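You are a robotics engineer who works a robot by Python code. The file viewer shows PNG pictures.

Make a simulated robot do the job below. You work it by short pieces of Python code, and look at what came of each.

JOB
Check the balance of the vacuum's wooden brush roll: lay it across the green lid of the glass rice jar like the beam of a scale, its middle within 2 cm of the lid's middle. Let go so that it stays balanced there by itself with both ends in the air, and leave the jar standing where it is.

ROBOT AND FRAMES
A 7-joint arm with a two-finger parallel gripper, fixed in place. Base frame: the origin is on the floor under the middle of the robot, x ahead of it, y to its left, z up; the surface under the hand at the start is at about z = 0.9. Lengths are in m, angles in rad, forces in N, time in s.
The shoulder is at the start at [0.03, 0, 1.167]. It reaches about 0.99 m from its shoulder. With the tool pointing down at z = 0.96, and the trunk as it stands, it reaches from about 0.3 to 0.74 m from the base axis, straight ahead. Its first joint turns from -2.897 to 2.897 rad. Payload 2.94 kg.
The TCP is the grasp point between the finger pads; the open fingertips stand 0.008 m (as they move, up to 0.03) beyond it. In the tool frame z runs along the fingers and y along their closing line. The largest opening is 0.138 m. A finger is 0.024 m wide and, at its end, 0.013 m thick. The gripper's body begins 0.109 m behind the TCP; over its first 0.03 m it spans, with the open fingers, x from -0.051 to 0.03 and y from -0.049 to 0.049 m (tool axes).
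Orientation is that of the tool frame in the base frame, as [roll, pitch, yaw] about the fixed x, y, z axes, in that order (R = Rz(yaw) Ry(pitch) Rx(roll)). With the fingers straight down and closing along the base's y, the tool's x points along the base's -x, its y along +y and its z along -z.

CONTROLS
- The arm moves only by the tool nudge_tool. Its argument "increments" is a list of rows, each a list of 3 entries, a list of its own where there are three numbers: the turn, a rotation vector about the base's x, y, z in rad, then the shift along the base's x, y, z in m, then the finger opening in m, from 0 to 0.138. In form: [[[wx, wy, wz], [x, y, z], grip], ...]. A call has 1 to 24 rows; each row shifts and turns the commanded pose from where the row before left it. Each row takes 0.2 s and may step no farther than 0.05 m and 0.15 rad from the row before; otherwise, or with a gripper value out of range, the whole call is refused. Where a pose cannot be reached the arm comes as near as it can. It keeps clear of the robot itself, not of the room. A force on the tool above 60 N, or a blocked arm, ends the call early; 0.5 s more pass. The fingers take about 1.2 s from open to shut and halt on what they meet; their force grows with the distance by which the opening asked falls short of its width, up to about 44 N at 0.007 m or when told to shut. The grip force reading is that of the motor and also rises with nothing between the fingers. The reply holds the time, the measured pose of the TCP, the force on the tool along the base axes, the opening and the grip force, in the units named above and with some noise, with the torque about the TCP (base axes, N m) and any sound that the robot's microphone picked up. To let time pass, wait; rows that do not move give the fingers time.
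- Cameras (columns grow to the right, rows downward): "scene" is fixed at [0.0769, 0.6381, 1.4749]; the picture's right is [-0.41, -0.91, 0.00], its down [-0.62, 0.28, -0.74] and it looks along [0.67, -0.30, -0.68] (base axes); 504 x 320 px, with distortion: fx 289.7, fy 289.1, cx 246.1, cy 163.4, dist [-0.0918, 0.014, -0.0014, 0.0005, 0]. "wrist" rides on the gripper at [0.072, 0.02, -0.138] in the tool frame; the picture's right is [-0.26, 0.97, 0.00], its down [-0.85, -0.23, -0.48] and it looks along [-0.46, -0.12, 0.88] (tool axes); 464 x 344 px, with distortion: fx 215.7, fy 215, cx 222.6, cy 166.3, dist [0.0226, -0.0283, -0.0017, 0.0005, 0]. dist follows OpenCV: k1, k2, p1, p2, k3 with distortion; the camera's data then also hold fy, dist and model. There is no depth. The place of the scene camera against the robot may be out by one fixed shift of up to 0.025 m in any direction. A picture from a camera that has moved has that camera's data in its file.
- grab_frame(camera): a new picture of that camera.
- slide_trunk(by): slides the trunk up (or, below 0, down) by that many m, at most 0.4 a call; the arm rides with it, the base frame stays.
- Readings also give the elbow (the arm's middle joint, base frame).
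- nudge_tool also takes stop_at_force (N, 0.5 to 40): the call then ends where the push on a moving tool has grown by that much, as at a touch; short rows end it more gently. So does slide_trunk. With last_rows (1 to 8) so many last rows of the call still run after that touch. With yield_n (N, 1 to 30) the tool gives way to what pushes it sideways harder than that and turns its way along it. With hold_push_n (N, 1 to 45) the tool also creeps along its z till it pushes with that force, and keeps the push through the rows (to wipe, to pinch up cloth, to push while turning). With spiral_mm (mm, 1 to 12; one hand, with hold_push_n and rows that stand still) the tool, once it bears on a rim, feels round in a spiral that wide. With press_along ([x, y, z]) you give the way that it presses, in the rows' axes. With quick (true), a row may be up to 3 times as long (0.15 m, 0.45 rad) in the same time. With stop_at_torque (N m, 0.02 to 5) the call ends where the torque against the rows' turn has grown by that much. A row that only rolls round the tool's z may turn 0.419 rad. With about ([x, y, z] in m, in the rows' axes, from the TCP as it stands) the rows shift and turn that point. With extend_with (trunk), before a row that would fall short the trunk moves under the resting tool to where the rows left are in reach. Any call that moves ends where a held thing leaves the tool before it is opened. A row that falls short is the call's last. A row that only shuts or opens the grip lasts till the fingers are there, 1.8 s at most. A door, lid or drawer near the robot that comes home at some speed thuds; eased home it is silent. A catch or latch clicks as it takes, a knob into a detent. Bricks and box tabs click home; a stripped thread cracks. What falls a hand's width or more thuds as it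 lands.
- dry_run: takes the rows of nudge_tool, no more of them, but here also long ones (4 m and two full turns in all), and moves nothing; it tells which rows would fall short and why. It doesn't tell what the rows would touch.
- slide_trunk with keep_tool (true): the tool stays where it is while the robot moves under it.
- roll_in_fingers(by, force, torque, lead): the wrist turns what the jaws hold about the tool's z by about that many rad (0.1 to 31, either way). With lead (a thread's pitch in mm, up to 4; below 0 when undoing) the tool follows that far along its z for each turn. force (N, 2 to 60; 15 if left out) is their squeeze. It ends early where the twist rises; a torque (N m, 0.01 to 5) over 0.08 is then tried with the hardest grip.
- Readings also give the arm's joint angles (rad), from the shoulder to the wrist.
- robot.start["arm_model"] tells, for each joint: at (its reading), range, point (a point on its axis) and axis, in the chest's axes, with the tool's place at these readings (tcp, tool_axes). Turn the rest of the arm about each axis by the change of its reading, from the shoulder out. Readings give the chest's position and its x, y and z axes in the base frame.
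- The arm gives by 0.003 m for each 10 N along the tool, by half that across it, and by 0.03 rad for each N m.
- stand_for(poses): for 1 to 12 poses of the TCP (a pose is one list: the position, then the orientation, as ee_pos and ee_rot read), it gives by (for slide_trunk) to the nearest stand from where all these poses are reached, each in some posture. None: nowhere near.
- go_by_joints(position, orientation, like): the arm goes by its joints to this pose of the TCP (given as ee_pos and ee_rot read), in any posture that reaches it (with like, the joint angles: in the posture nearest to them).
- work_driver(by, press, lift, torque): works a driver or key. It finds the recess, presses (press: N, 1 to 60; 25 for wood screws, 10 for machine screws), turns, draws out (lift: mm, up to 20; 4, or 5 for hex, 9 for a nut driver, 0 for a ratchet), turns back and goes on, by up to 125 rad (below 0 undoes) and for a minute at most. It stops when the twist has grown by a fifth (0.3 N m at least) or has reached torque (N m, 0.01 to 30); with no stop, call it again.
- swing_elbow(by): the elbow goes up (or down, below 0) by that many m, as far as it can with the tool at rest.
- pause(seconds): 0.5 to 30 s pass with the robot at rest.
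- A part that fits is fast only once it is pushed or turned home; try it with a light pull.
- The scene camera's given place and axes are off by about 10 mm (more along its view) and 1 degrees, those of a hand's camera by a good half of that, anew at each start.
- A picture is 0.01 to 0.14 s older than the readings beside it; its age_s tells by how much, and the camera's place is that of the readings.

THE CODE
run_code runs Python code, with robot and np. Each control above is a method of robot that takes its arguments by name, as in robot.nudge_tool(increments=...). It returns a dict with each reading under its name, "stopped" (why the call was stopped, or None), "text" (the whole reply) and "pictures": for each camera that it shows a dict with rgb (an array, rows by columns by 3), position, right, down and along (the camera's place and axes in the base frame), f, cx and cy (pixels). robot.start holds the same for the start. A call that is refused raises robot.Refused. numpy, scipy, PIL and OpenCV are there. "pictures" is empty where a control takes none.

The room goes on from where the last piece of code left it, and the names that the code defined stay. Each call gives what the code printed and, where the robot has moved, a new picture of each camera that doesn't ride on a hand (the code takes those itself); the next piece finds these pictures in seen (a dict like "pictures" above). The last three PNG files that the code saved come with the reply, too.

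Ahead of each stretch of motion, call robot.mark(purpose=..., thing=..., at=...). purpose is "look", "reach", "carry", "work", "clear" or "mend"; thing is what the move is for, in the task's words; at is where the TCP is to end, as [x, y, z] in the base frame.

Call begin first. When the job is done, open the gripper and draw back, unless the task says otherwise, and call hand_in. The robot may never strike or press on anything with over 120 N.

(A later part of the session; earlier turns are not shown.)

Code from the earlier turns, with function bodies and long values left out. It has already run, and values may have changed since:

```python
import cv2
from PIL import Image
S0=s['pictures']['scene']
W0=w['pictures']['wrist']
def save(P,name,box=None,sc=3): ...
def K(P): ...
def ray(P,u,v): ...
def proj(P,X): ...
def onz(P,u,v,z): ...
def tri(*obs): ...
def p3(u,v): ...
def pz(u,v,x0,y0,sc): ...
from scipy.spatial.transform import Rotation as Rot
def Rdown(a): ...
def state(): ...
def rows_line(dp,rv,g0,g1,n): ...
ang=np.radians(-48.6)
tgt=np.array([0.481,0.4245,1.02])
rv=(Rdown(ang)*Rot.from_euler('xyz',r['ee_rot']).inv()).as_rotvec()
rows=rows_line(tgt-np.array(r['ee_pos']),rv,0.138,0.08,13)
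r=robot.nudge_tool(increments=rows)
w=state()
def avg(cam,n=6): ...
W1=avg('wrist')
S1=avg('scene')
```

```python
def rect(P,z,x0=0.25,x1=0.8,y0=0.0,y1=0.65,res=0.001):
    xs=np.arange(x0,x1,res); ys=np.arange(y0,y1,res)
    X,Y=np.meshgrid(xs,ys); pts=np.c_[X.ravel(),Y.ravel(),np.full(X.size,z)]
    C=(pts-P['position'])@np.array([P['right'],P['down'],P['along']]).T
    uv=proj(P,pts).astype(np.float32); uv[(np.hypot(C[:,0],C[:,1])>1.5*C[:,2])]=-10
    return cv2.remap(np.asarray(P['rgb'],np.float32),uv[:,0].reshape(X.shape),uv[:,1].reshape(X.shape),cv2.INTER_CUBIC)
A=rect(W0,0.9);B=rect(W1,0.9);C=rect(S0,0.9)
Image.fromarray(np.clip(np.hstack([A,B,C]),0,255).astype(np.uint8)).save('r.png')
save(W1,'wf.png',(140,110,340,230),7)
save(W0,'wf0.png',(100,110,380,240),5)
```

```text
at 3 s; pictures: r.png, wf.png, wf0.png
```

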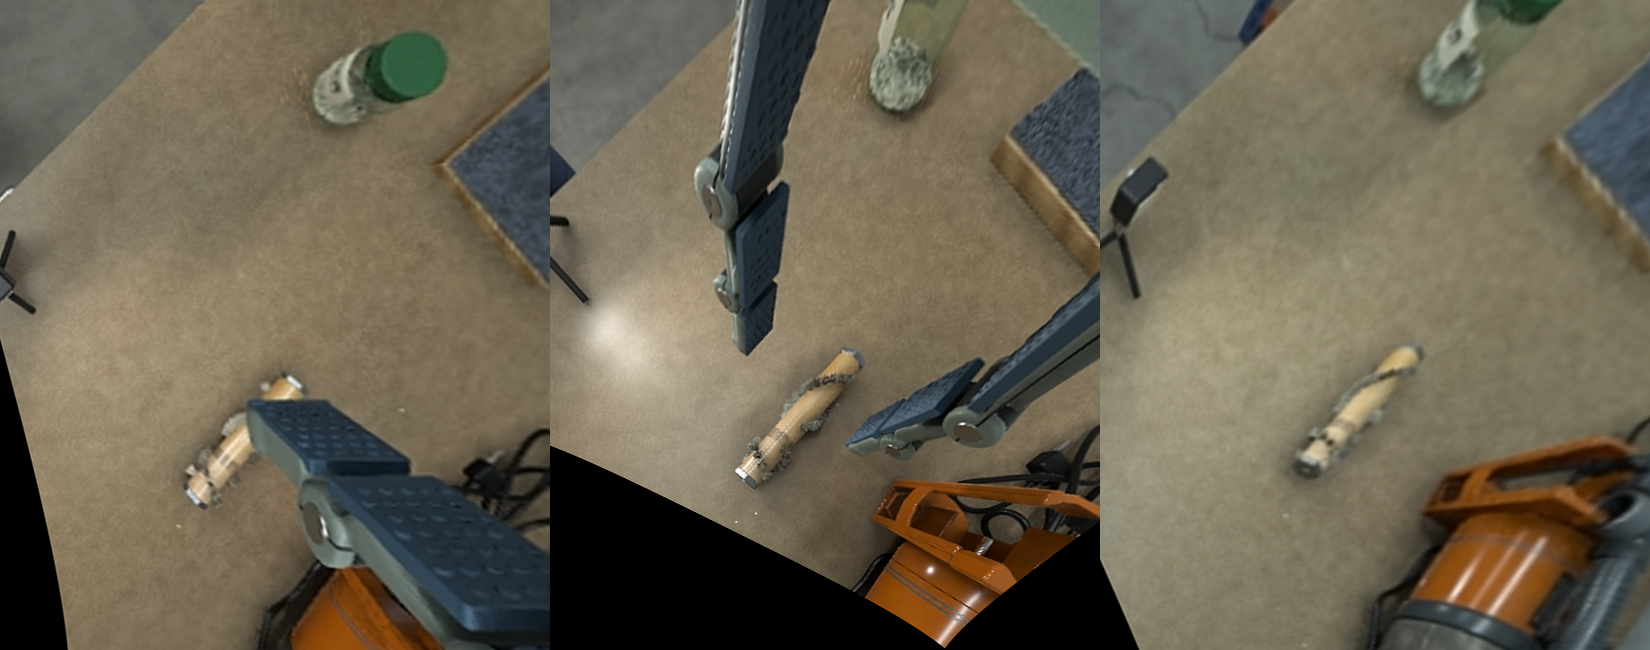

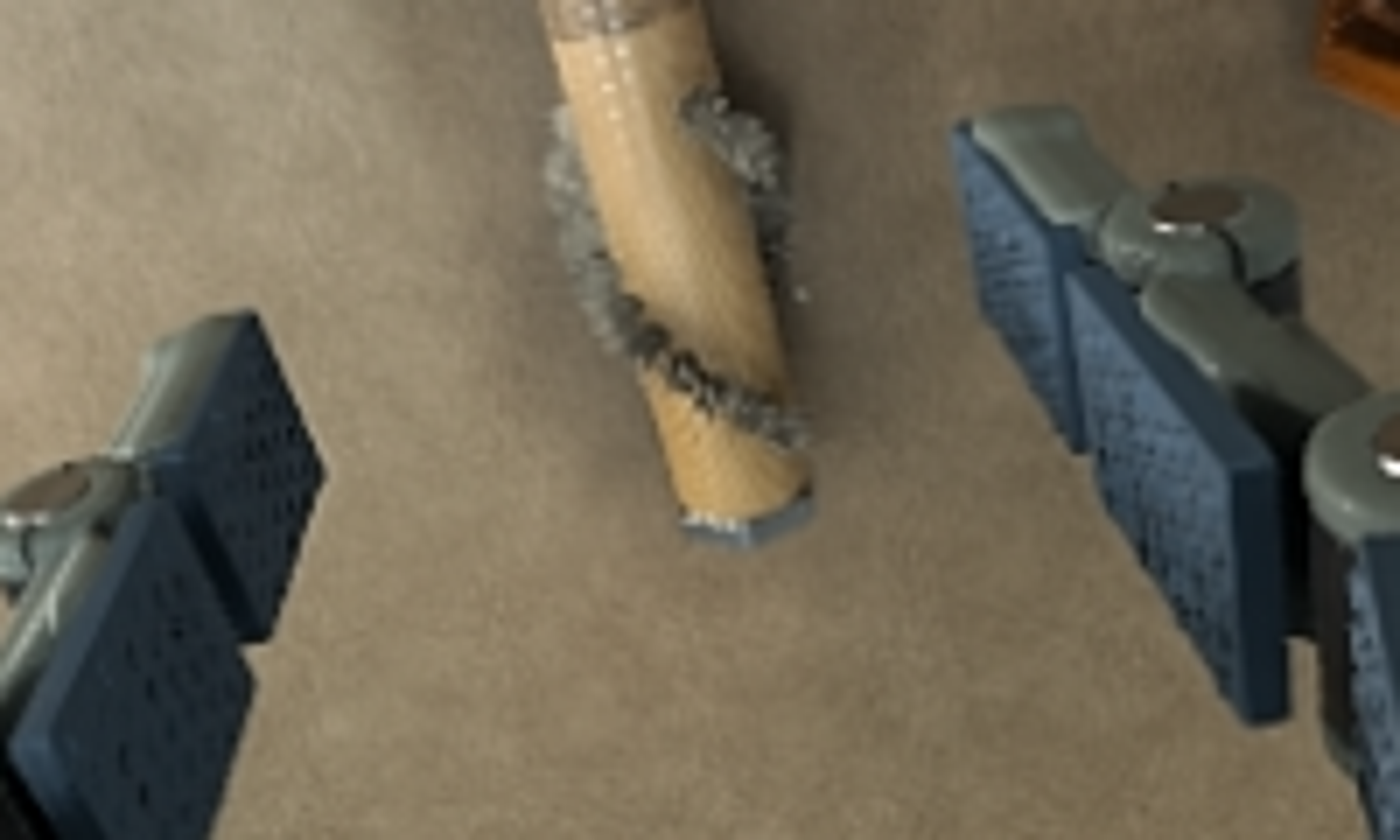

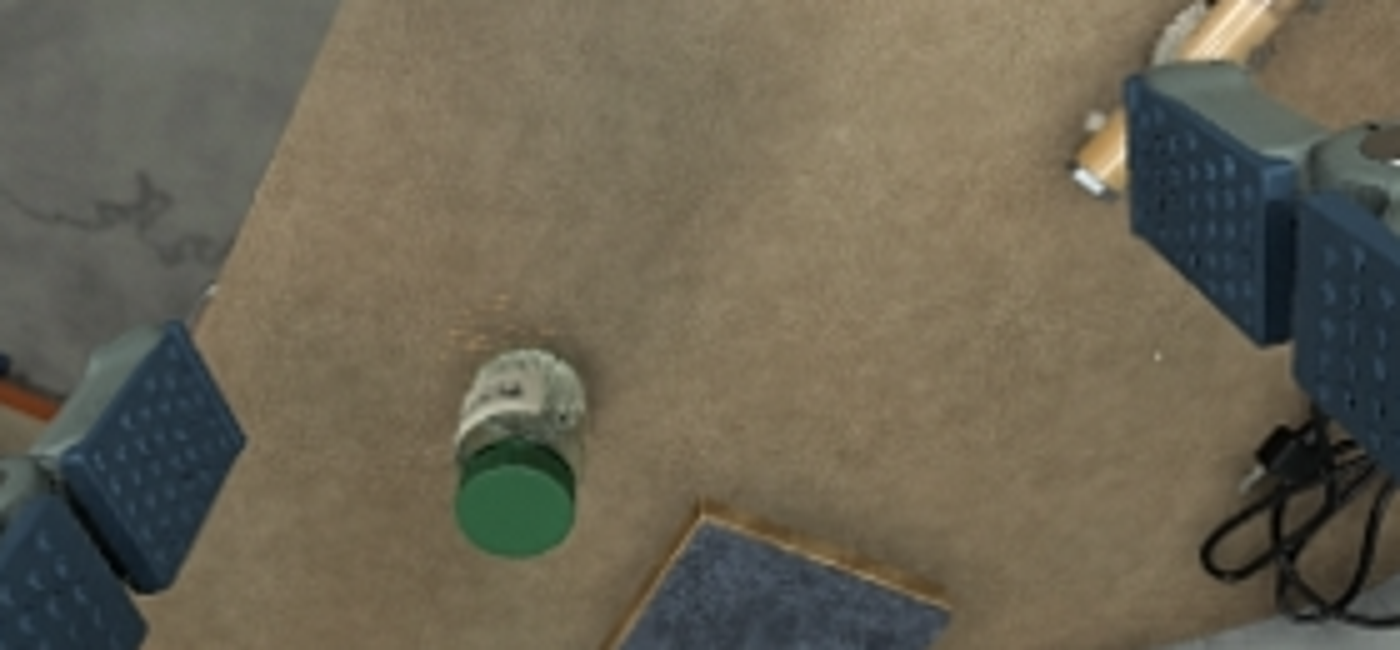

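```python
from scipy.optimize import least_squares
def hp(I,s1=1.5,s2=7):
    g=I.mean(2).astype(np.float32); return (cv2.GaussianBlur(g,(0,0),s1)-cv2.GaussianBlur(g,(0,0),s2))/(cv2.GaussianBlur(g,(0,0),s2)+1)
def tmask(I):
    R,G,Bc=I[...,0],I[...,1],I[...,2]
    m=(R>G)&(G>Bc)&(R>70)&(R<1.35*G)&(np.abs(hp(I))<0.07)
    return cv2.erode(m.astype(np.uint8),np.ones((13,13)))
def match(Pa,Pb,z=0.9,h=25,sr=20,thr=0.55,x0=0.25,y0=-0.1,x1=0.85,y1=0.65):
    A=rect(Pa,z,x0,x1,y0,y1);B=rect(Pb,z,x0,x1,y0,y1);a=hp(A);b=hp(B);ma=tmask(A);mb=tmask(B);out=[]
    for j in range(h+sr,a.shape[0]-h-sr,25):
        for i in range(h+sr,a.shape[1]-h-sr,25):
            if ma[j-h:j+h+1,i-h:i+h+1].mean()<0.98: continue
            c=cv2.matchTemplate(b[j-h-sr:j+h+sr+1,i-h-sr:i+h+sr+1],a[j-h:j+h+1,i-h:i+h+1],cv2.TM_CCOEFF_NORMED)
            v,u=np.unravel_index(c.argmax(),c.shape)
            if c.max()<thr or min(u,v)==0 or max(u,v)==2*sr: continue
            if mb[j+v-sr-h:j+v-sr+h+1,i+u-sr-h:i+u-sr+h+1].mean()<0.98: continue
            du=0.5*(c[v,u-1]-c[v,u+1])/(c[v,u-1]-2*c[v,u]+c[v,u+1]);dv=0.5*(c[v-1,u]-c[v+1,u])/(c[v-1,u]-2*c[v,u]+c[v+1,u])
            Xa=np.array([x0+i*.001,y0+j*.001,z]);d=np.array([u+du-sr,v+dv-sr,0])*.001
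            out.append((proj(Pa,Xa)[0],proj(Pb,Xa+d)[0],Xa,d,c.max()))
    return out
m01=match(W0,W1); m0s=match(W0,S0); m1s=match(W1,S1)
for m in (m01,m0s,m1s):
    print(len(m))
    for e in m[::max(1,len(m)//10)]: print(e[2],e[3],round(float(e[4]),2))
T0=(np.array(robot.start['ee_pos']),Rot.from_euler('xyz',robot.start['ee_rot']))
T1=(np.array(r['ee_pos']),Rot.from_euler('xyz',r['ee_rot']))
for P,T,wd,pts in((W0,T0,0.138,[pz(183,322,100,110,5),pz(246,440,100,110,5),pz(1125,77,100,110,5),pz(1131,229,100,110,5)]),(W1,T1,0.0803,[pz(258,309,140,110,7),pz(328,473,140,110,7),pz(950,123,140,110,7),pz(980,314,140,110,7)])):
    for k,p in enumerate(pts):
        o,d=ray(P,*p);o=T[1].inv().apply(o-T[0]);d=T[1].inv().apply(d);y=wd/2*(-1 if k<2 else 1)
        print(o,o+d*(y-o[1])/d[1], o+d*((0.008 if wd>.1 else 0.02)-o[2])/d[2])
```

```text
70
[0.345 0.17  0.9  ] [ 0.0057 -0.0084  0.    ] 0.89
[0.32  0.195 0.9  ] [ 0.0053 -0.0084  0.    ] 0.85
[0.645 0.195 0.9  ] [ 0.0096 -0.0065  0.    ] 0.83
[0.62 0.22 0.9 ] [ 0.0098 -0.0068  0.    ] 0.82
[0.62  0.245 0.9  ] [ 0.0097 -0.0066  0.    ] 0.86
[0.32  0.295 0.9  ] [ 0.0055 -0.0079  0.    ] 0.86
[0.695 0.295 0.9  ] [ 0.0109 -0.0054  0.    ] 0.83
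[0.595 0.32  0.9  ] [ 0.0101 -0.0058  0.    ] 0.89
[0.37 0.37 0.9 ] [ 0.0064 -0.0066  0.    ] 0.95
[0.345 0.42  0.9  ] [ 0.0061 -0.0059  0.    ] 0.93
173
[ 0.77  -0.055  0.9  ] [ 0.0078 -0.0165  0.    ] 0.85
[0.395 0.12  0.9  ] [ 0.0041 -0.014   0.    ] 0.82
[0.52 0.17 0.9 ] [ 0.0059 -0.0138  0.    ] 0.89
[0.495 0.22  0.9  ] [ 0.0053 -0.0132  0.    ] 0.79
[0.62  0.245 0.9  ] [ 0.0076 -0.0131  0.    ] 0.81
[0.67  0.295 0.9  ] [ 0.0089 -0.0119  0.    ] 0.81
[0.745 0.32  0.9  ] [ 0.01   -0.0114  0.    ] 0.84
[0.795 0.345 0.9  ] [ 0.0116 -0.0112  0.    ] 0.76
[0.37  0.395 0.9  ] [ 0.0051 -0.0117  0.    ] 0.93
[0.345 0.495 0.9  ] [ 0.0052 -0.0102  0.    ] 0.92
[0.42  0.595 0.9  ] [ 0.0064 -0.0084  0.    ] 0.92
49
[0.545 0.145 0.9  ] [-0.0023 -0.0061  0.    ] 0.87
[0.62 0.17 0.9 ] [-0.0017 -0.0068  0.    ] 0.87
[0.595 0.195 0.9  ] [-0.0023 -0.0063  0.    ] 0.89
[0.545 0.22  0.9  ] [-0.0022 -0.0058  0.    ] 0.88
[0.37  0.245 0.9  ] [-0.0018 -0.005   0.    ] 0.91
[0.345 0.295 0.9  ] [-0.0017 -0.0047  0.    ] 0.8
[0.67 0.32 0.9 ] [-0.002  -0.0062  0.    ] 0.88
[0.395 0.345 0.9  ] [-0.0017 -0.0052  0.    ] 0.92
[0.37 0.37 0.9 ] [-0.0015 -0.0053  0.    ] 0.92
[0.345 0.395 0.9  ] [-0.0015 -0.0051  0.    ] 0.9
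[0.32 0.42 0.9 ] [-0.0011 -0.0052  0.    ] 0.91
[0.42 0.42 0.9 ] [-0.0017 -0.0052  0.    ] 0.83
[0.52 0.52 0.9 ] [-0.002  -0.0057  0.    ] 0.82
[ 0.0726  0.0195 -0.1387] [ 0.0067 -0.069   0.0086] [ 0.007  -0.0686  0.008 ]
[ 0.0726  0.0195 -0.1387] [-0.0171 -0.069   0.0085] [-0.0168 -0.0687  0.008 ]
[ 0.0726  0.0195 -0.1387] [ 0.017   0.069  -0.0102] [0.0091 0.076  0.008 ]
[ 0.0726  0.0195 -0.1387] [-0.0045  0.069  -0.0099] [-0.0152  0.0759  0.008 ]
[ 0.0702  0.0206 -0.1399] [ 0.0024 -0.0402  0.0337] [ 0.0078 -0.0354  0.02  ]
[ 0.0702  0.0206 -0.1399] [-0.0232 -0.0402  0.0342] [-0.0156 -0.0352  0.02  ]
[ 0.0702  0.0206 -0.1399] [ 0.0226  0.0401 -0.0161] [0.0087 0.0458 0.02  ]
[ 0.0702  0.0206 -0.1399] [ 0.0037  0.0401 -0.0155] [-0.0153  0.0457  0.02  ]
at 3 s; pictures: none, as the robot has not moved
```

```python
def axes(P): return np.array([P['right'],P['down'],P['along']]).T
TA=np.array(robot.start['arm_model']['tool_axes']); CA=np.array(robot.start['chest axes'])
Rt0=CA.T@TA.T
Rct=Rot.from_matrix(Rt0.T@axes(W0)).as_matrix(); print(Rct.T)
tcp0=np.array(robot.start['chest position'])+CA.T@np.array(robot.start['arm_model']['tcp'])
print(tcp0, Rt0.T@(W0['position']-tcp0))
pct=np.array([0.0724,0.0196,-0.1384])
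def toolpose(P):
    R=Rot.from_matrix(axes(P)@Rct.T).as_matrix(); return P['position']-R@pct,R
for P in(W0,W1):
    p,R=toolpose(P);print(p,Rot.from_matrix(R).as_euler('xyz'))
def corr(P,e):
    Q=dict(P);M=axes(P);Q['position']=P['position']+M@e[:3];M2=M@Rot.from_rotvec(e[3:]).as_matrix()
    Q['right'],Q['down'],Q['along']=M2.T;return Q
def onzs(P,uv,z):
    xy=cv2.undistortPoints(np.array(uv,float).reshape(-1,1,2),K(P),np.array(P['dist'],float))[:,0]
    d=np.c_[xy,np.ones(len(xy))]@axes(P).T
    return P['position']+d*((z-P['position'][2])/d[:,2])[:,None]
f0=np.array([pz(183,322,100,110,5),pz(246,440,100,110,5),pz(1125,77,100,110,5),pz(1131,229,100,110,5)])
f1=np.array([pz(258,309,140,110,7),pz(328,473,140,110,7),pz(950,123,140,110,7),pz(980,314,140,110,7)])
def tips(P,wd,zt,hw=0.012):
    p,R=toolpose(P);return p+np.array([[hw,-wd/2,zt],[-hw,-wd/2,zt],[hw,wd/2,zt],[-hw,wd/2,zt]])@R.T
pairs=[(W0,'w',W1,'w',m01),(W0,'w',S0,'s',m0s),(W1,'w',S1,'s',m1s)]
def res(x):
    e={'w':x[:6],'s':x[6:12]};z=x[12];o=[]
    for Pa,ka,Pb,kb,m in pairs:
        o.append(((onzs(corr(Pa,e[ka]),[q[0] for q in m],z)-onzs(corr(Pb,e[kb]),[q[1] for q in m],z))[:,:2]/0.0007).ravel())
    o.append(((proj(corr(W0,e['w']),tips(W0,0.138,x[13]))-f0)/1.0).ravel())
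    o.append(((proj(corr(W1,e['w']),tips(W1,0.0803,x[14]))-f1)/1.0).ravel())
    o+=[x[:3]/0.004,x[3:6]/0.007,x[6:9]/0.012,x[9:12]/0.012,[(x[13]-0.008)/0.002]]
    return np.concatenate(o)
x0=np.r_[np.zeros(12),0.9,0.008,0.02]
sol=least_squares(res,x0,loss='soft_l1',x_scale=0.01);X=sol.x;print(X,np.sqrt(np.mean(sol.fun**2)));print(np.sqrt(np.diag(np.linalg.inv(sol.jac.T@sol.jac))));print(sol.fun[-29:])
w0,w1,s0=corr(W0,X[:6]),corr(W1,X[:6]),corr(S1,X[6:12])
print('lid',tri((s0,*pz(899,160,220,100,7)),(w0,*pz(396,567,170,165,12))))
print('near',tri((s0,*pz(232,810,230,165,14)),(w1,*pz(450,128,150,40,7))))
print('tips in scene',(proj(s0,tips(W1,0.0803,X[14]))-[215,120]+.5)*9-.5)
```

```text
[[-0.262   0.9651 -0.    ]
 [-0.8494 -0.2306 -0.4746]
 [-0.4581 -0.1243  0.8802]]
[0.3692 0.2009 1.2255] [ 0.0726  0.0201 -0.1399]
[0.369  0.2015 1.227 ] [ 3.1416 -0.0001 -3.1408]
[0.4816 0.4239 1.02  ] [3.1414 0.0002 2.2957]
[-0.0036 -0.0019  0.006  -0.0066 -0.0042  0.0165 -0.0088  0.0059  0.0158
  0.0034  0.0122  0.0086  0.9007  0.0064  0.0235] 0.4082368117365883
[0.0004 0.0013 0.0024 0.0005 0.0007 0.0012 0.001  0.0021 0.002  0.0006
 0.0011 0.001  0.0027 0.0026 0.003 ]
[-1.6624 -1.2124 -0.1061  0.14    0.2822 -2.8094  1.0252 -1.5803 -1.2562
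 -0.5148 -0.4731  0.643   0.2105 -1.2037  0.8406 -0.5996 -0.8958 -0.4635
  1.5093 -0.944  -0.5957  2.3595 -0.7338  0.4877  1.3187  0.2854  1.015
  0.7164 -0.7765]
lid (array([0.5865, 0.0896, 0.9935]), [0.0002, 0.0002])
near (array([0.4426, 0.4777, 0.9203]), [0.0001, 0.0001])
tips in scene [[553.4318 631.3276]
 [585.7872 565.2966]
 [248.2855 535.3393]
 [286.9366 473.9162]]
at 3 s; pictures: none, as the robot has not moved
```

```python
q=lambda u,v:pz(u,v,150,40,7)
print('near top vertex',tri((w1,*q(452,138)),(s0,*pz(285,885,215,120,9))))
print('far top vertex',tri((w1,*q(679,1038)),(s0,*pz(497,514,215,120,9))))
print('tuft',tri((w1,*q(460,326)),(s0,*pz(340,826,215,120,9)),(w0,*pz(655,285,300,70,10))))
for z in(0.915,0.92):
    print(z)
    P={n:onz(w1,*q(*p),z) for n,p in dict(nl=(368,163),nr=(543,104),al=(388,205),ar=(552,160),ml=(485,545),mr=(637,510),fl=(607,985),fr=(738,955),el=(614,1025),er=(746,1000)).items()}
    for a,b in(('nl','nr'),('al','ar'),('ml','mr'),('fl','fr'),('el','er')): print(a,(P[a]+P[b])/2,np.linalg.norm(P[a]-P[b]))
def draw(P,box,sc,curves,name):
    im=np.array(Image.fromarray(np.asarray(P['rgb']).astype(np.uint8)).crop(box).resize(((box[2]-box[0])*sc,(box[3]-box[1])*sc),Image.BICUBIC))
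    for c in curves:
        uv=(proj(P,c)-box[:2]+.5)*sc-.5
        cv2.polylines(im,[np.round(uv).astype(np.int32)],False,(255,0,0),1)
    Image.fromarray(im).save(name)
def cyl(c,a,L,rad,ss=(-.5,0,.5)):
    u=np.array([np.cos(a),np.sin(a),0]);v=np.array([-np.sin(a),np.cos(a),0]);t=np.linspace(0,2*np.pi,40)[:,None]
    return [c+u*L*s+rad*(np.cos(t)*v+np.sin(t)*np.array([0,0,1])) for s in ss]+[np.array([c-u*L/2,c+u*L/2])]
n=onz(w1,*q(455,135),0.919);f=onz(w1,*q(678,995),0.919);c=(n+f)/2;a=np.arctan2(*(f-n)[[1,0]]);L=np.linalg.norm(f-n);print(c,np.degrees(a),L)
cv=cyl(c,a,L,0.0135)
draw(w1,(180,40,280,200),6,cv,'a.png');draw(s0,(230,165,290,235),12,cv,'b.png');draw(w0,(300,70,400,160),9,cv,'c.png')
```

```text
near top vertex (array([0.4434, 0.4773, 0.9359]), [0.0001, 0.0001])
far top vertex (array([0.536 , 0.3678, 0.9365]), [0.0003, 0.0003])
tuft (array([0.454 , 0.4567, 0.9353]), [0.0004, 0.0006, 0.0005])
0.915
nl [0.4434 0.477  0.915 ] 0.025700261509664046
al [0.4478 0.4722 0.915 ] 0.02406307463382524
ml [0.4814 0.4335 0.915 ] 0.02457852504916937
fl [0.5367 0.3683 0.915 ] 0.024728466924426706
el [0.5424 0.3606 0.915 ] 0.025103684133070545
0.92
nl [0.4434 0.4772 0.92  ] 0.025158531446148377
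al [0.4478 0.4725 0.92  ] 0.02355585446624594
ml [0.4807 0.4347 0.92  ] 0.024060439817585214
fl [0.5347 0.3708 0.92  ] 0.024207221101594213
el [0.5404 0.3633 0.92  ] 0.024574529190628764
[0.4911 0.4215 0.919 ] -49.39416904724725 0.14619801194975543
at 3 s; pictures: a.png, b.png, c.png
```

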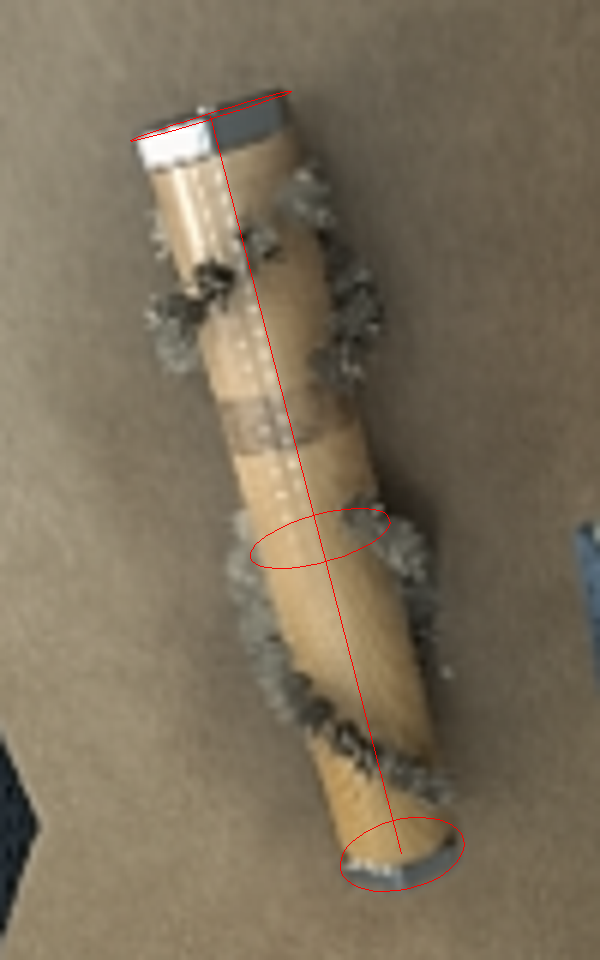

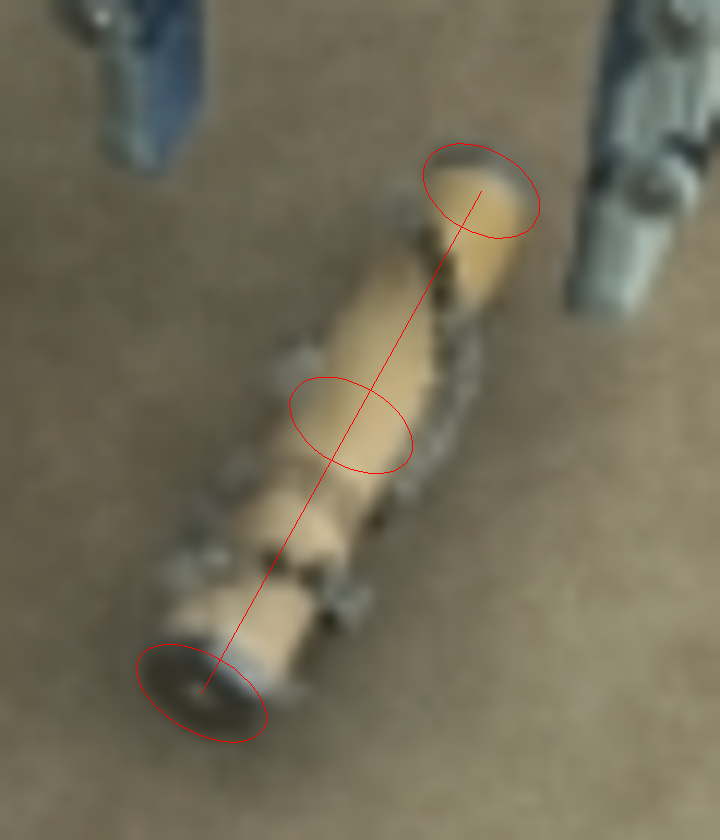

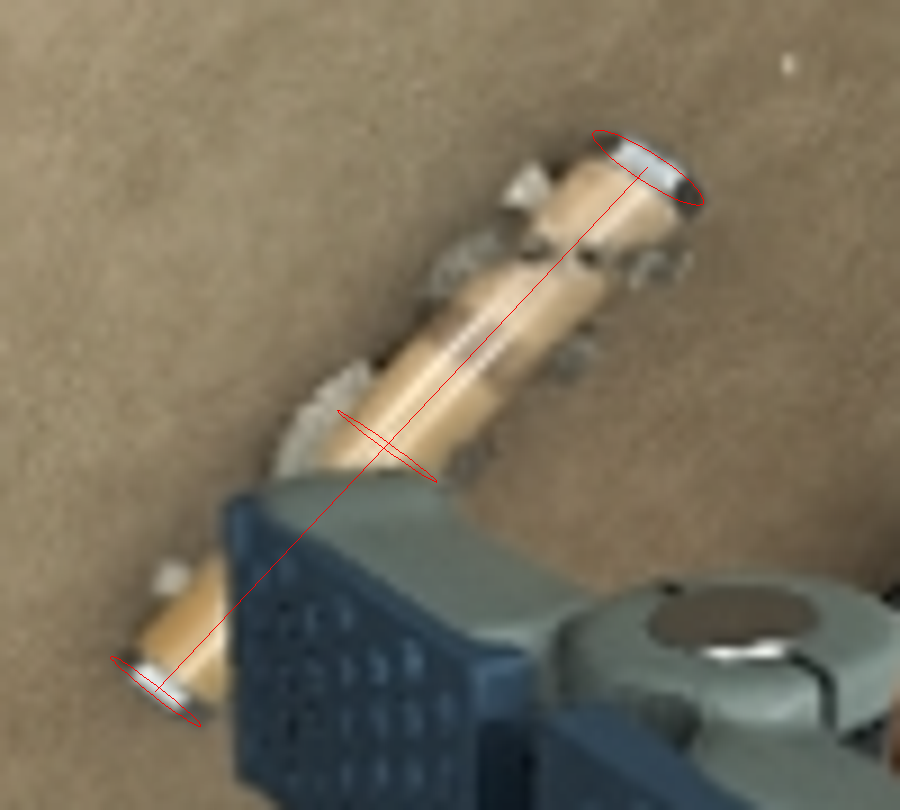

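```python
p,R=toolpose(W1)
ang=np.radians(-49.5); tgt=np.array([0.491,0.4218,0.941])
rv=(Rdown(ang)*Rot.from_matrix(R).inv()).as_rotvec()
robot.mark(purpose='reach',thing='wooden brush roll',at=tgt.tolist())
rows=rows_line(tgt-p,rv,0.08,0.056,8)
r=robot.nudge_tool(increments=rows); print(r['text'])
W2=avg('wrist',3); print(toolpose(W2)[0])
if r['stopped'] is None and np.linalg.norm(r['contact_force'])<3:
    Z=[0,0,0]
    r=robot.nudge_tool(increments=[[Z,Z,g] for g in (0.046,0.038,0.03,0.018,0.018,0.018)]); print(r['text'])
W3=avg('wrist',3); S3=avg('scene',3)
save(W2,'a.png');save(W3,'b.png');save(S3,'c.png',(215,120,315,240),8)
```

```text
clock: 5.1
ee_pos: [0.4894, 0.4231, 0.9407]
ee_rot: [-3.139, 0.004, 2.277]
contact_force: [-0.2, 0.9, -0.3]
moment: [0.0, -0.02, 0.03]
width: 0.056
grip_force: 0.1
joint angles: [-0.822, 0.918, -0.14, 1.187, 0.122, 1.047, 1.539]
elbow: [0.2434, 0.2204, 1.3606]
joints allow a turn about the tool's z of: [1.745, -5.061]
trunk travel left (down, up): [-0.387, 0.066]
chest position: [-0.0003, 0.0001, 1.1668]
chest axes: [[1.0, 0.0, 0.0], [0.0, 1.0, -0.0001], [0.0, 0.0001, 1.0]]
[0.4914 0.4223 0.9423]
clock: 7.0
ee_pos: [0.4894, 0.4232, 0.9407]
ee_rot: [-3.139, 0.004, 2.277]
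contact_force: [0.4, 0.3, -0.4]
mean force: [0.02, 0.16, 0.01]
moment: [0.01, 0.0, -0.02]
width: 0.0381
grip_force: 41.3
joint angles: [-0.822, 0.918, -0.14, 1.187, 0.122, 1.047, 1.539]
elbow: [0.2434, 0.2204, 1.3606]
joints allow a turn about the tool's z of: [1.745, -5.061]
trunk travel left (down, up): [-0.387, 0.066]
chest position: [-0.0003, -0.0, 1.1668]
chest axes: [[1.0, 0.0, 0.0], [0.0, 1.0, 0.0], [0.0, 0.0, 1.0]]
at 7 s; pictures: scene, a.png, b.png, c.png
```

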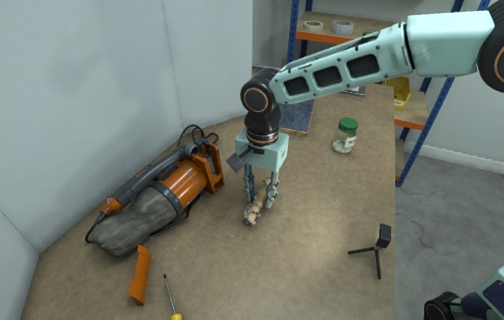

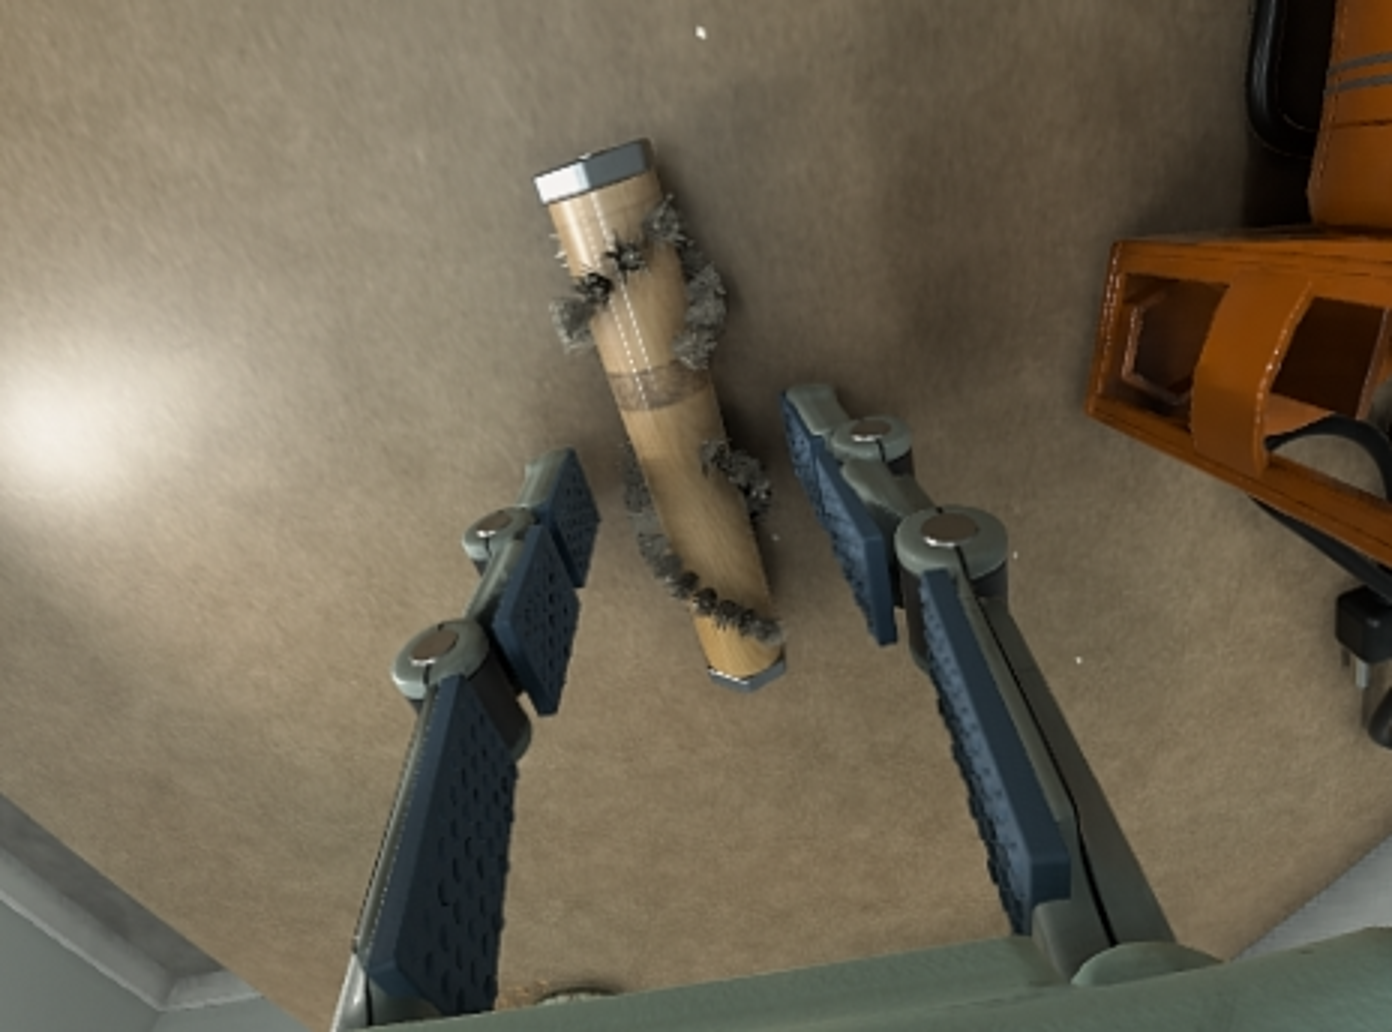

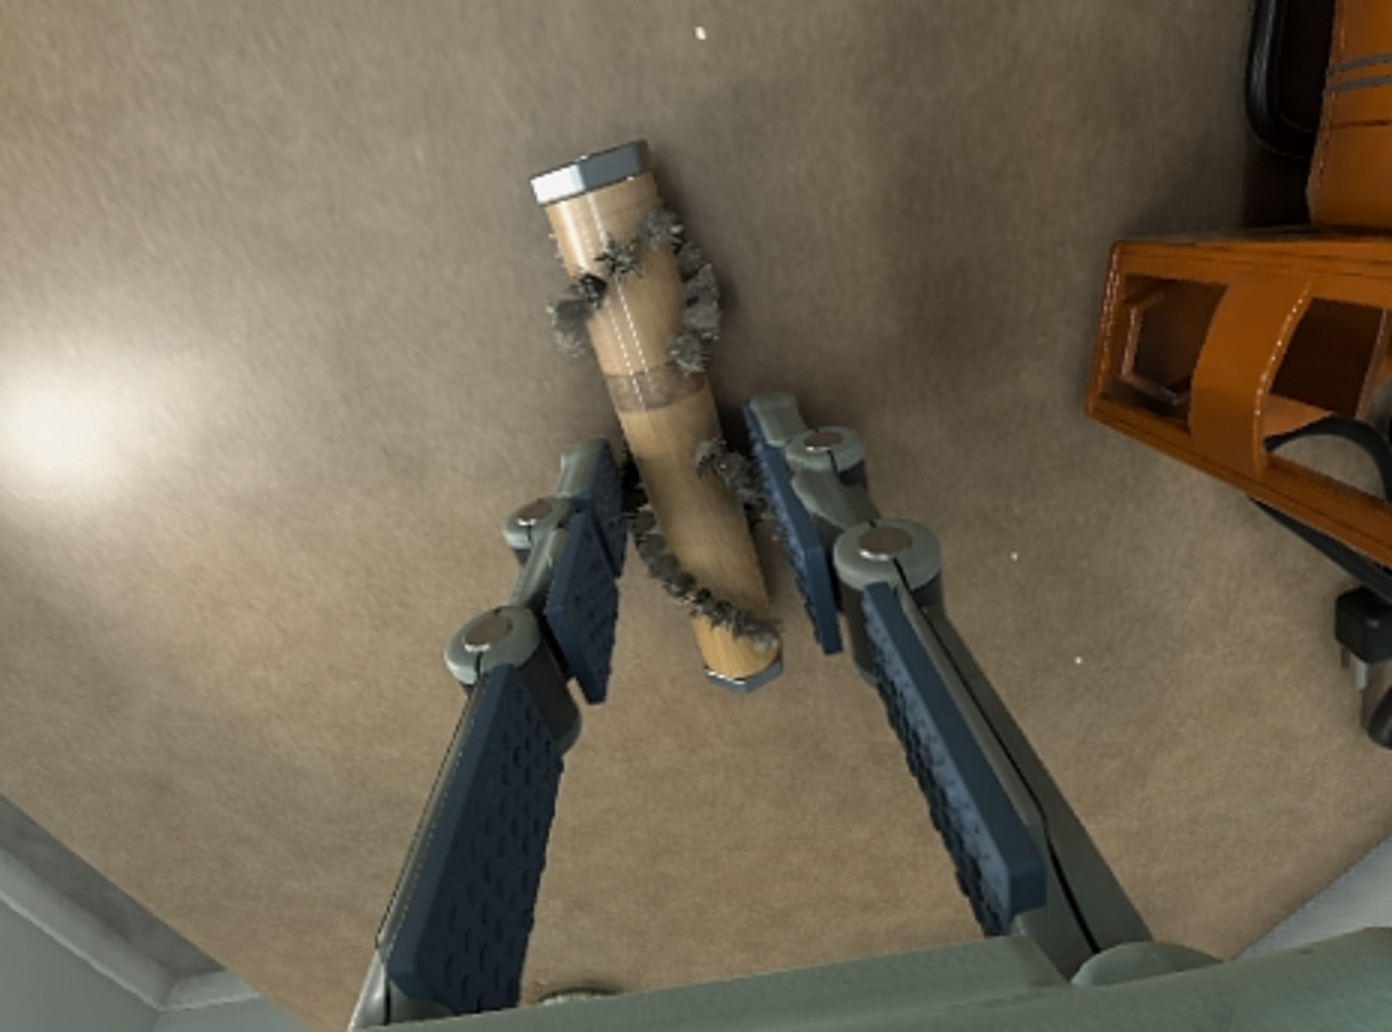

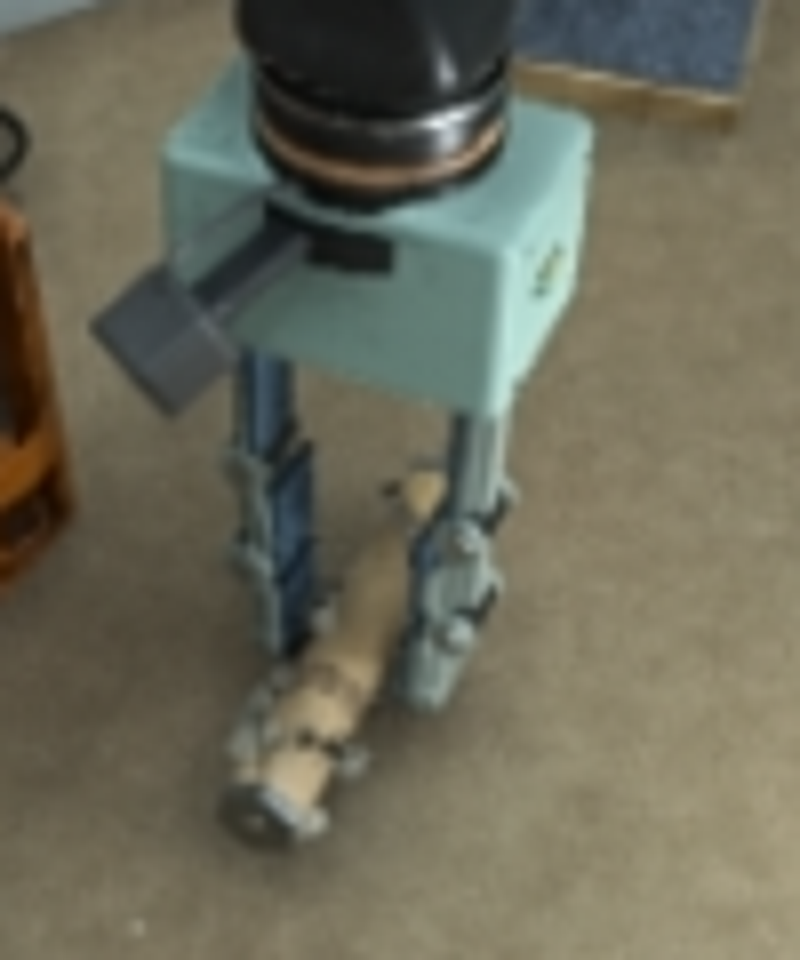

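```python
p,R=toolpose(W3)
P0=p;P3=np.array([0.5868,0.090,1.055]);P1=P0+[0,0,0.15];P2=P3+[-0.02,0.07,0.05]
n=18;t=0.5-0.5*np.cos(np.pi*np.linspace(0,1,n+1))[:,None]
B=(1-t)**3*P0+3*(1-t)**2*t*P1+3*(1-t)*t*t*P2+t**3*P3
D=np.diff(B,axis=0);print(B,np.linalg.norm(D,axis=1).max())
robot.mark(purpose='carry',thing='wooden brush roll onto the green lid',at=[0.5868,0.090,1.035])
r=robot.nudge_tool(increments=[[Z,d.tolist(),0.018] for d in D]);print(r['text'])
W4=avg('wrist',4); S4=avg('scene',4); print(toolpose(W4)[0])
save(W4,'a.png');save(S4,'c.png',(300,60,400,170),8)
```

```text
[[0.4914 0.4224 0.9424]
 [0.4914 0.4224 0.9457]
 [0.4916 0.4217 0.9555]
 [0.4924 0.419  0.9707]
 [0.4943 0.4124 0.9895]
 [0.4979 0.3999 1.01  ]
 [0.5035 0.3803 1.0303]
 [0.5112 0.3534 1.0485]
 [0.5208 0.3201 1.0632]
 [0.5316 0.2825 1.0737]
 [0.5429 0.2432 1.0796]
 [0.5537 0.2054 1.0813]
 [0.5635 0.1715 1.0796]
 [0.5715 0.1433 1.0754]
 [0.5777 0.1217 1.0699]
 [0.5821 0.1065 1.0642]
 [0.5848 0.0968 1.0594]
 [0.5863 0.0916 1.0561]
 [0.5868 0.09   1.055 ]] 0.041240763089553496
clock: 9.5
ee_pos: [0.5433, 0.2421, 1.0761]
ee_rot: [-3.135, -0.003, 2.277]
contact_force: [-0.5, 0.3, -0.4]
moment: [-0.06, 0.0, 0.02]
width: 0.0185
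grip_force: 0.1
joint angles: [-0.557, 0.602, -0.182, 1.353, 0.112, 1.201, 1.23]
elbow: [0.2324, 0.1183, 1.4451]
joints allow a turn about the tool's z of: [2.269, -4.887]
trunk travel left (down, up): [-0.387, 0.066]
chest position: [-0.0004, 0.0003, 1.1668]
chest axes: [[1.0, -0.0001, 0.0001], [0.0001, 1.0, -0.0003], [-0.0001, 0.0003, 1.0]]
stopped in row 11: the held thing left the tool; the commanded pose is now the measured one
[0.5432 0.2411 1.0773]
at 10 s; pictures: scene, a.png, c.png
```

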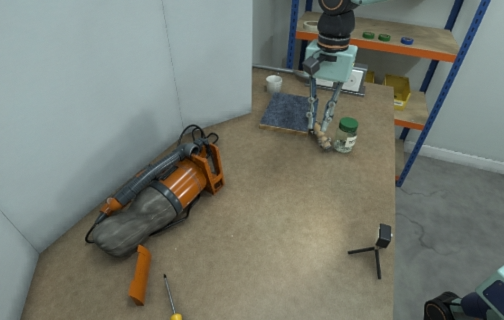

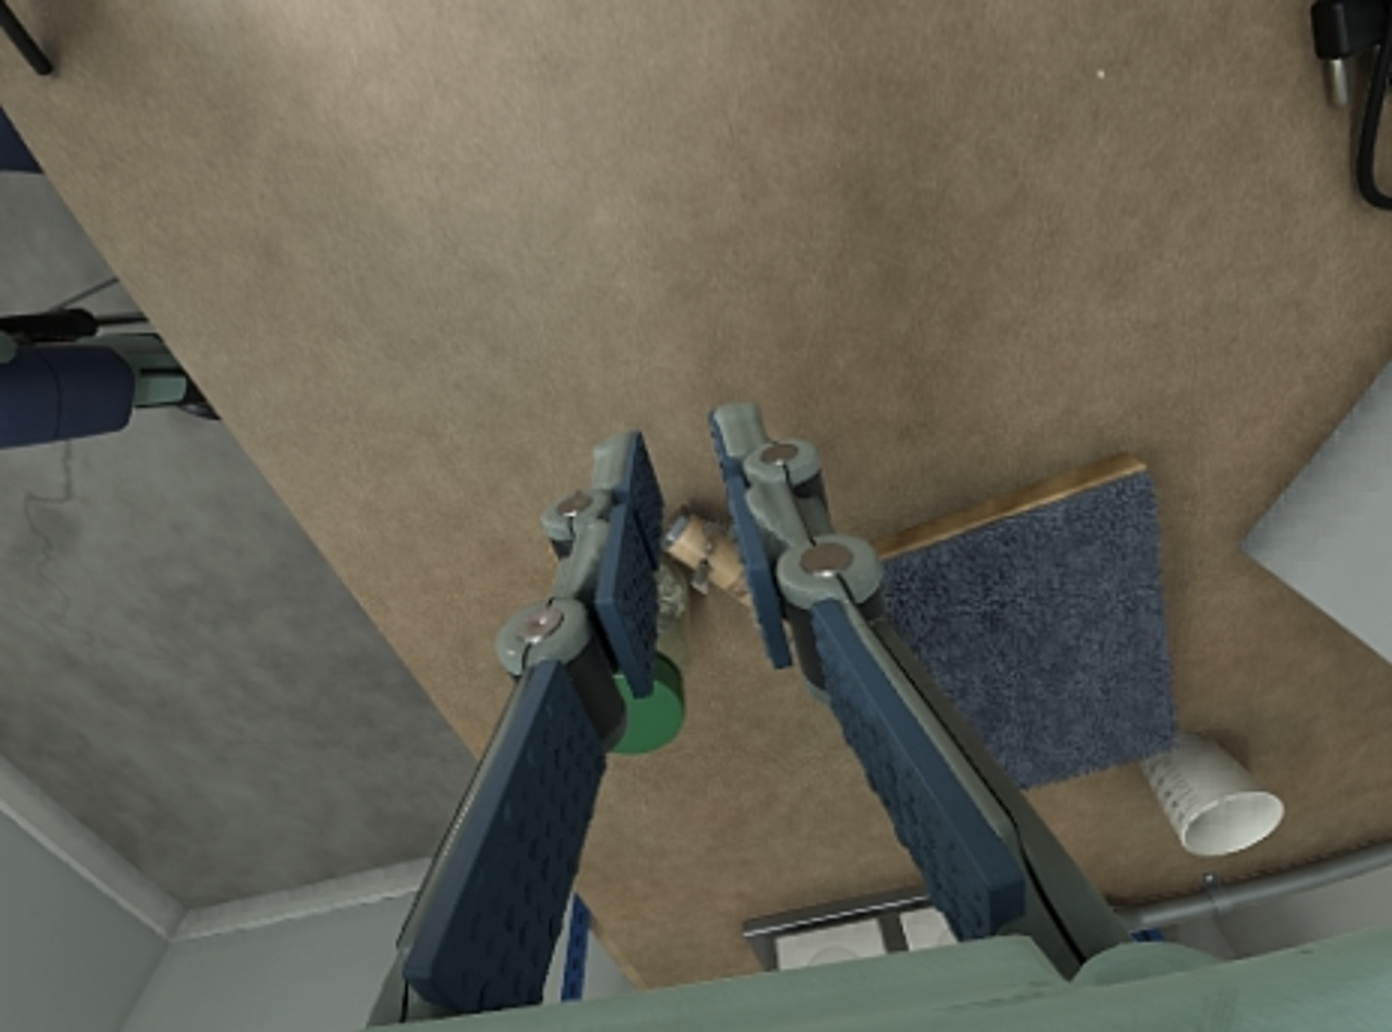

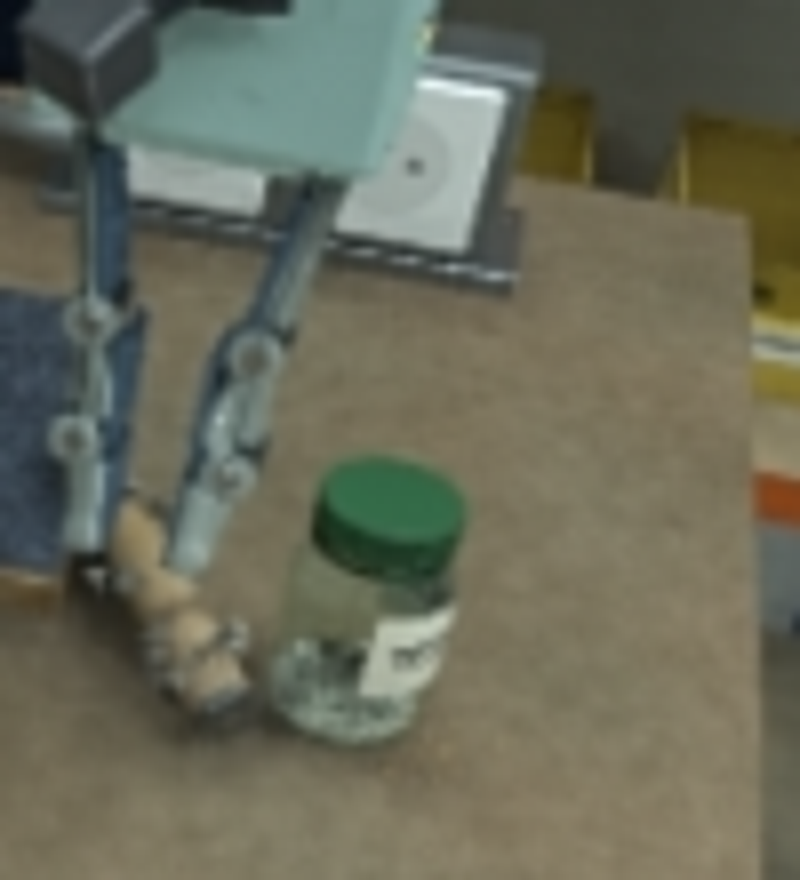

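```python
W4b=avg('wrist',6); S4b=avg('scene',6)
w4=corr(W4b,X[:6]); s4=corr(S4b,X[6:12])
t=np.linspace(0,2*np.pi,50)
def circ(c,rad): return np.array(c)+rad*np.c_[np.cos(t),np.sin(t),0*t]
cv=[circ([0.5865,0.0896,0.9935],0.0255),circ([0.5865,0.0896,0.901],0.028)]
draw(w4,(170,130,320,270),7,cv,'a.png')
ims=[Image.fromarray(np.asarray(P['rgb']).astype(np.uint8)).crop((250,80,370,170)).resize((840,630),Image.BICUBIC) for P in (S0,S4b)]
o=Image.new('RGB',(1680,630));o.paste(ims[0],(0,0));o.paste(ims[1],(840,0));o.save('b.png')
save(W3,'c.png',(150,110,320,250),7)
print(np.abs(W4b['rgb']-W4['rgb'])[160:210,220:260].mean())
```

```text
5.4326944444444445
at 10 s; pictures: a.png, b.png, c.png
```

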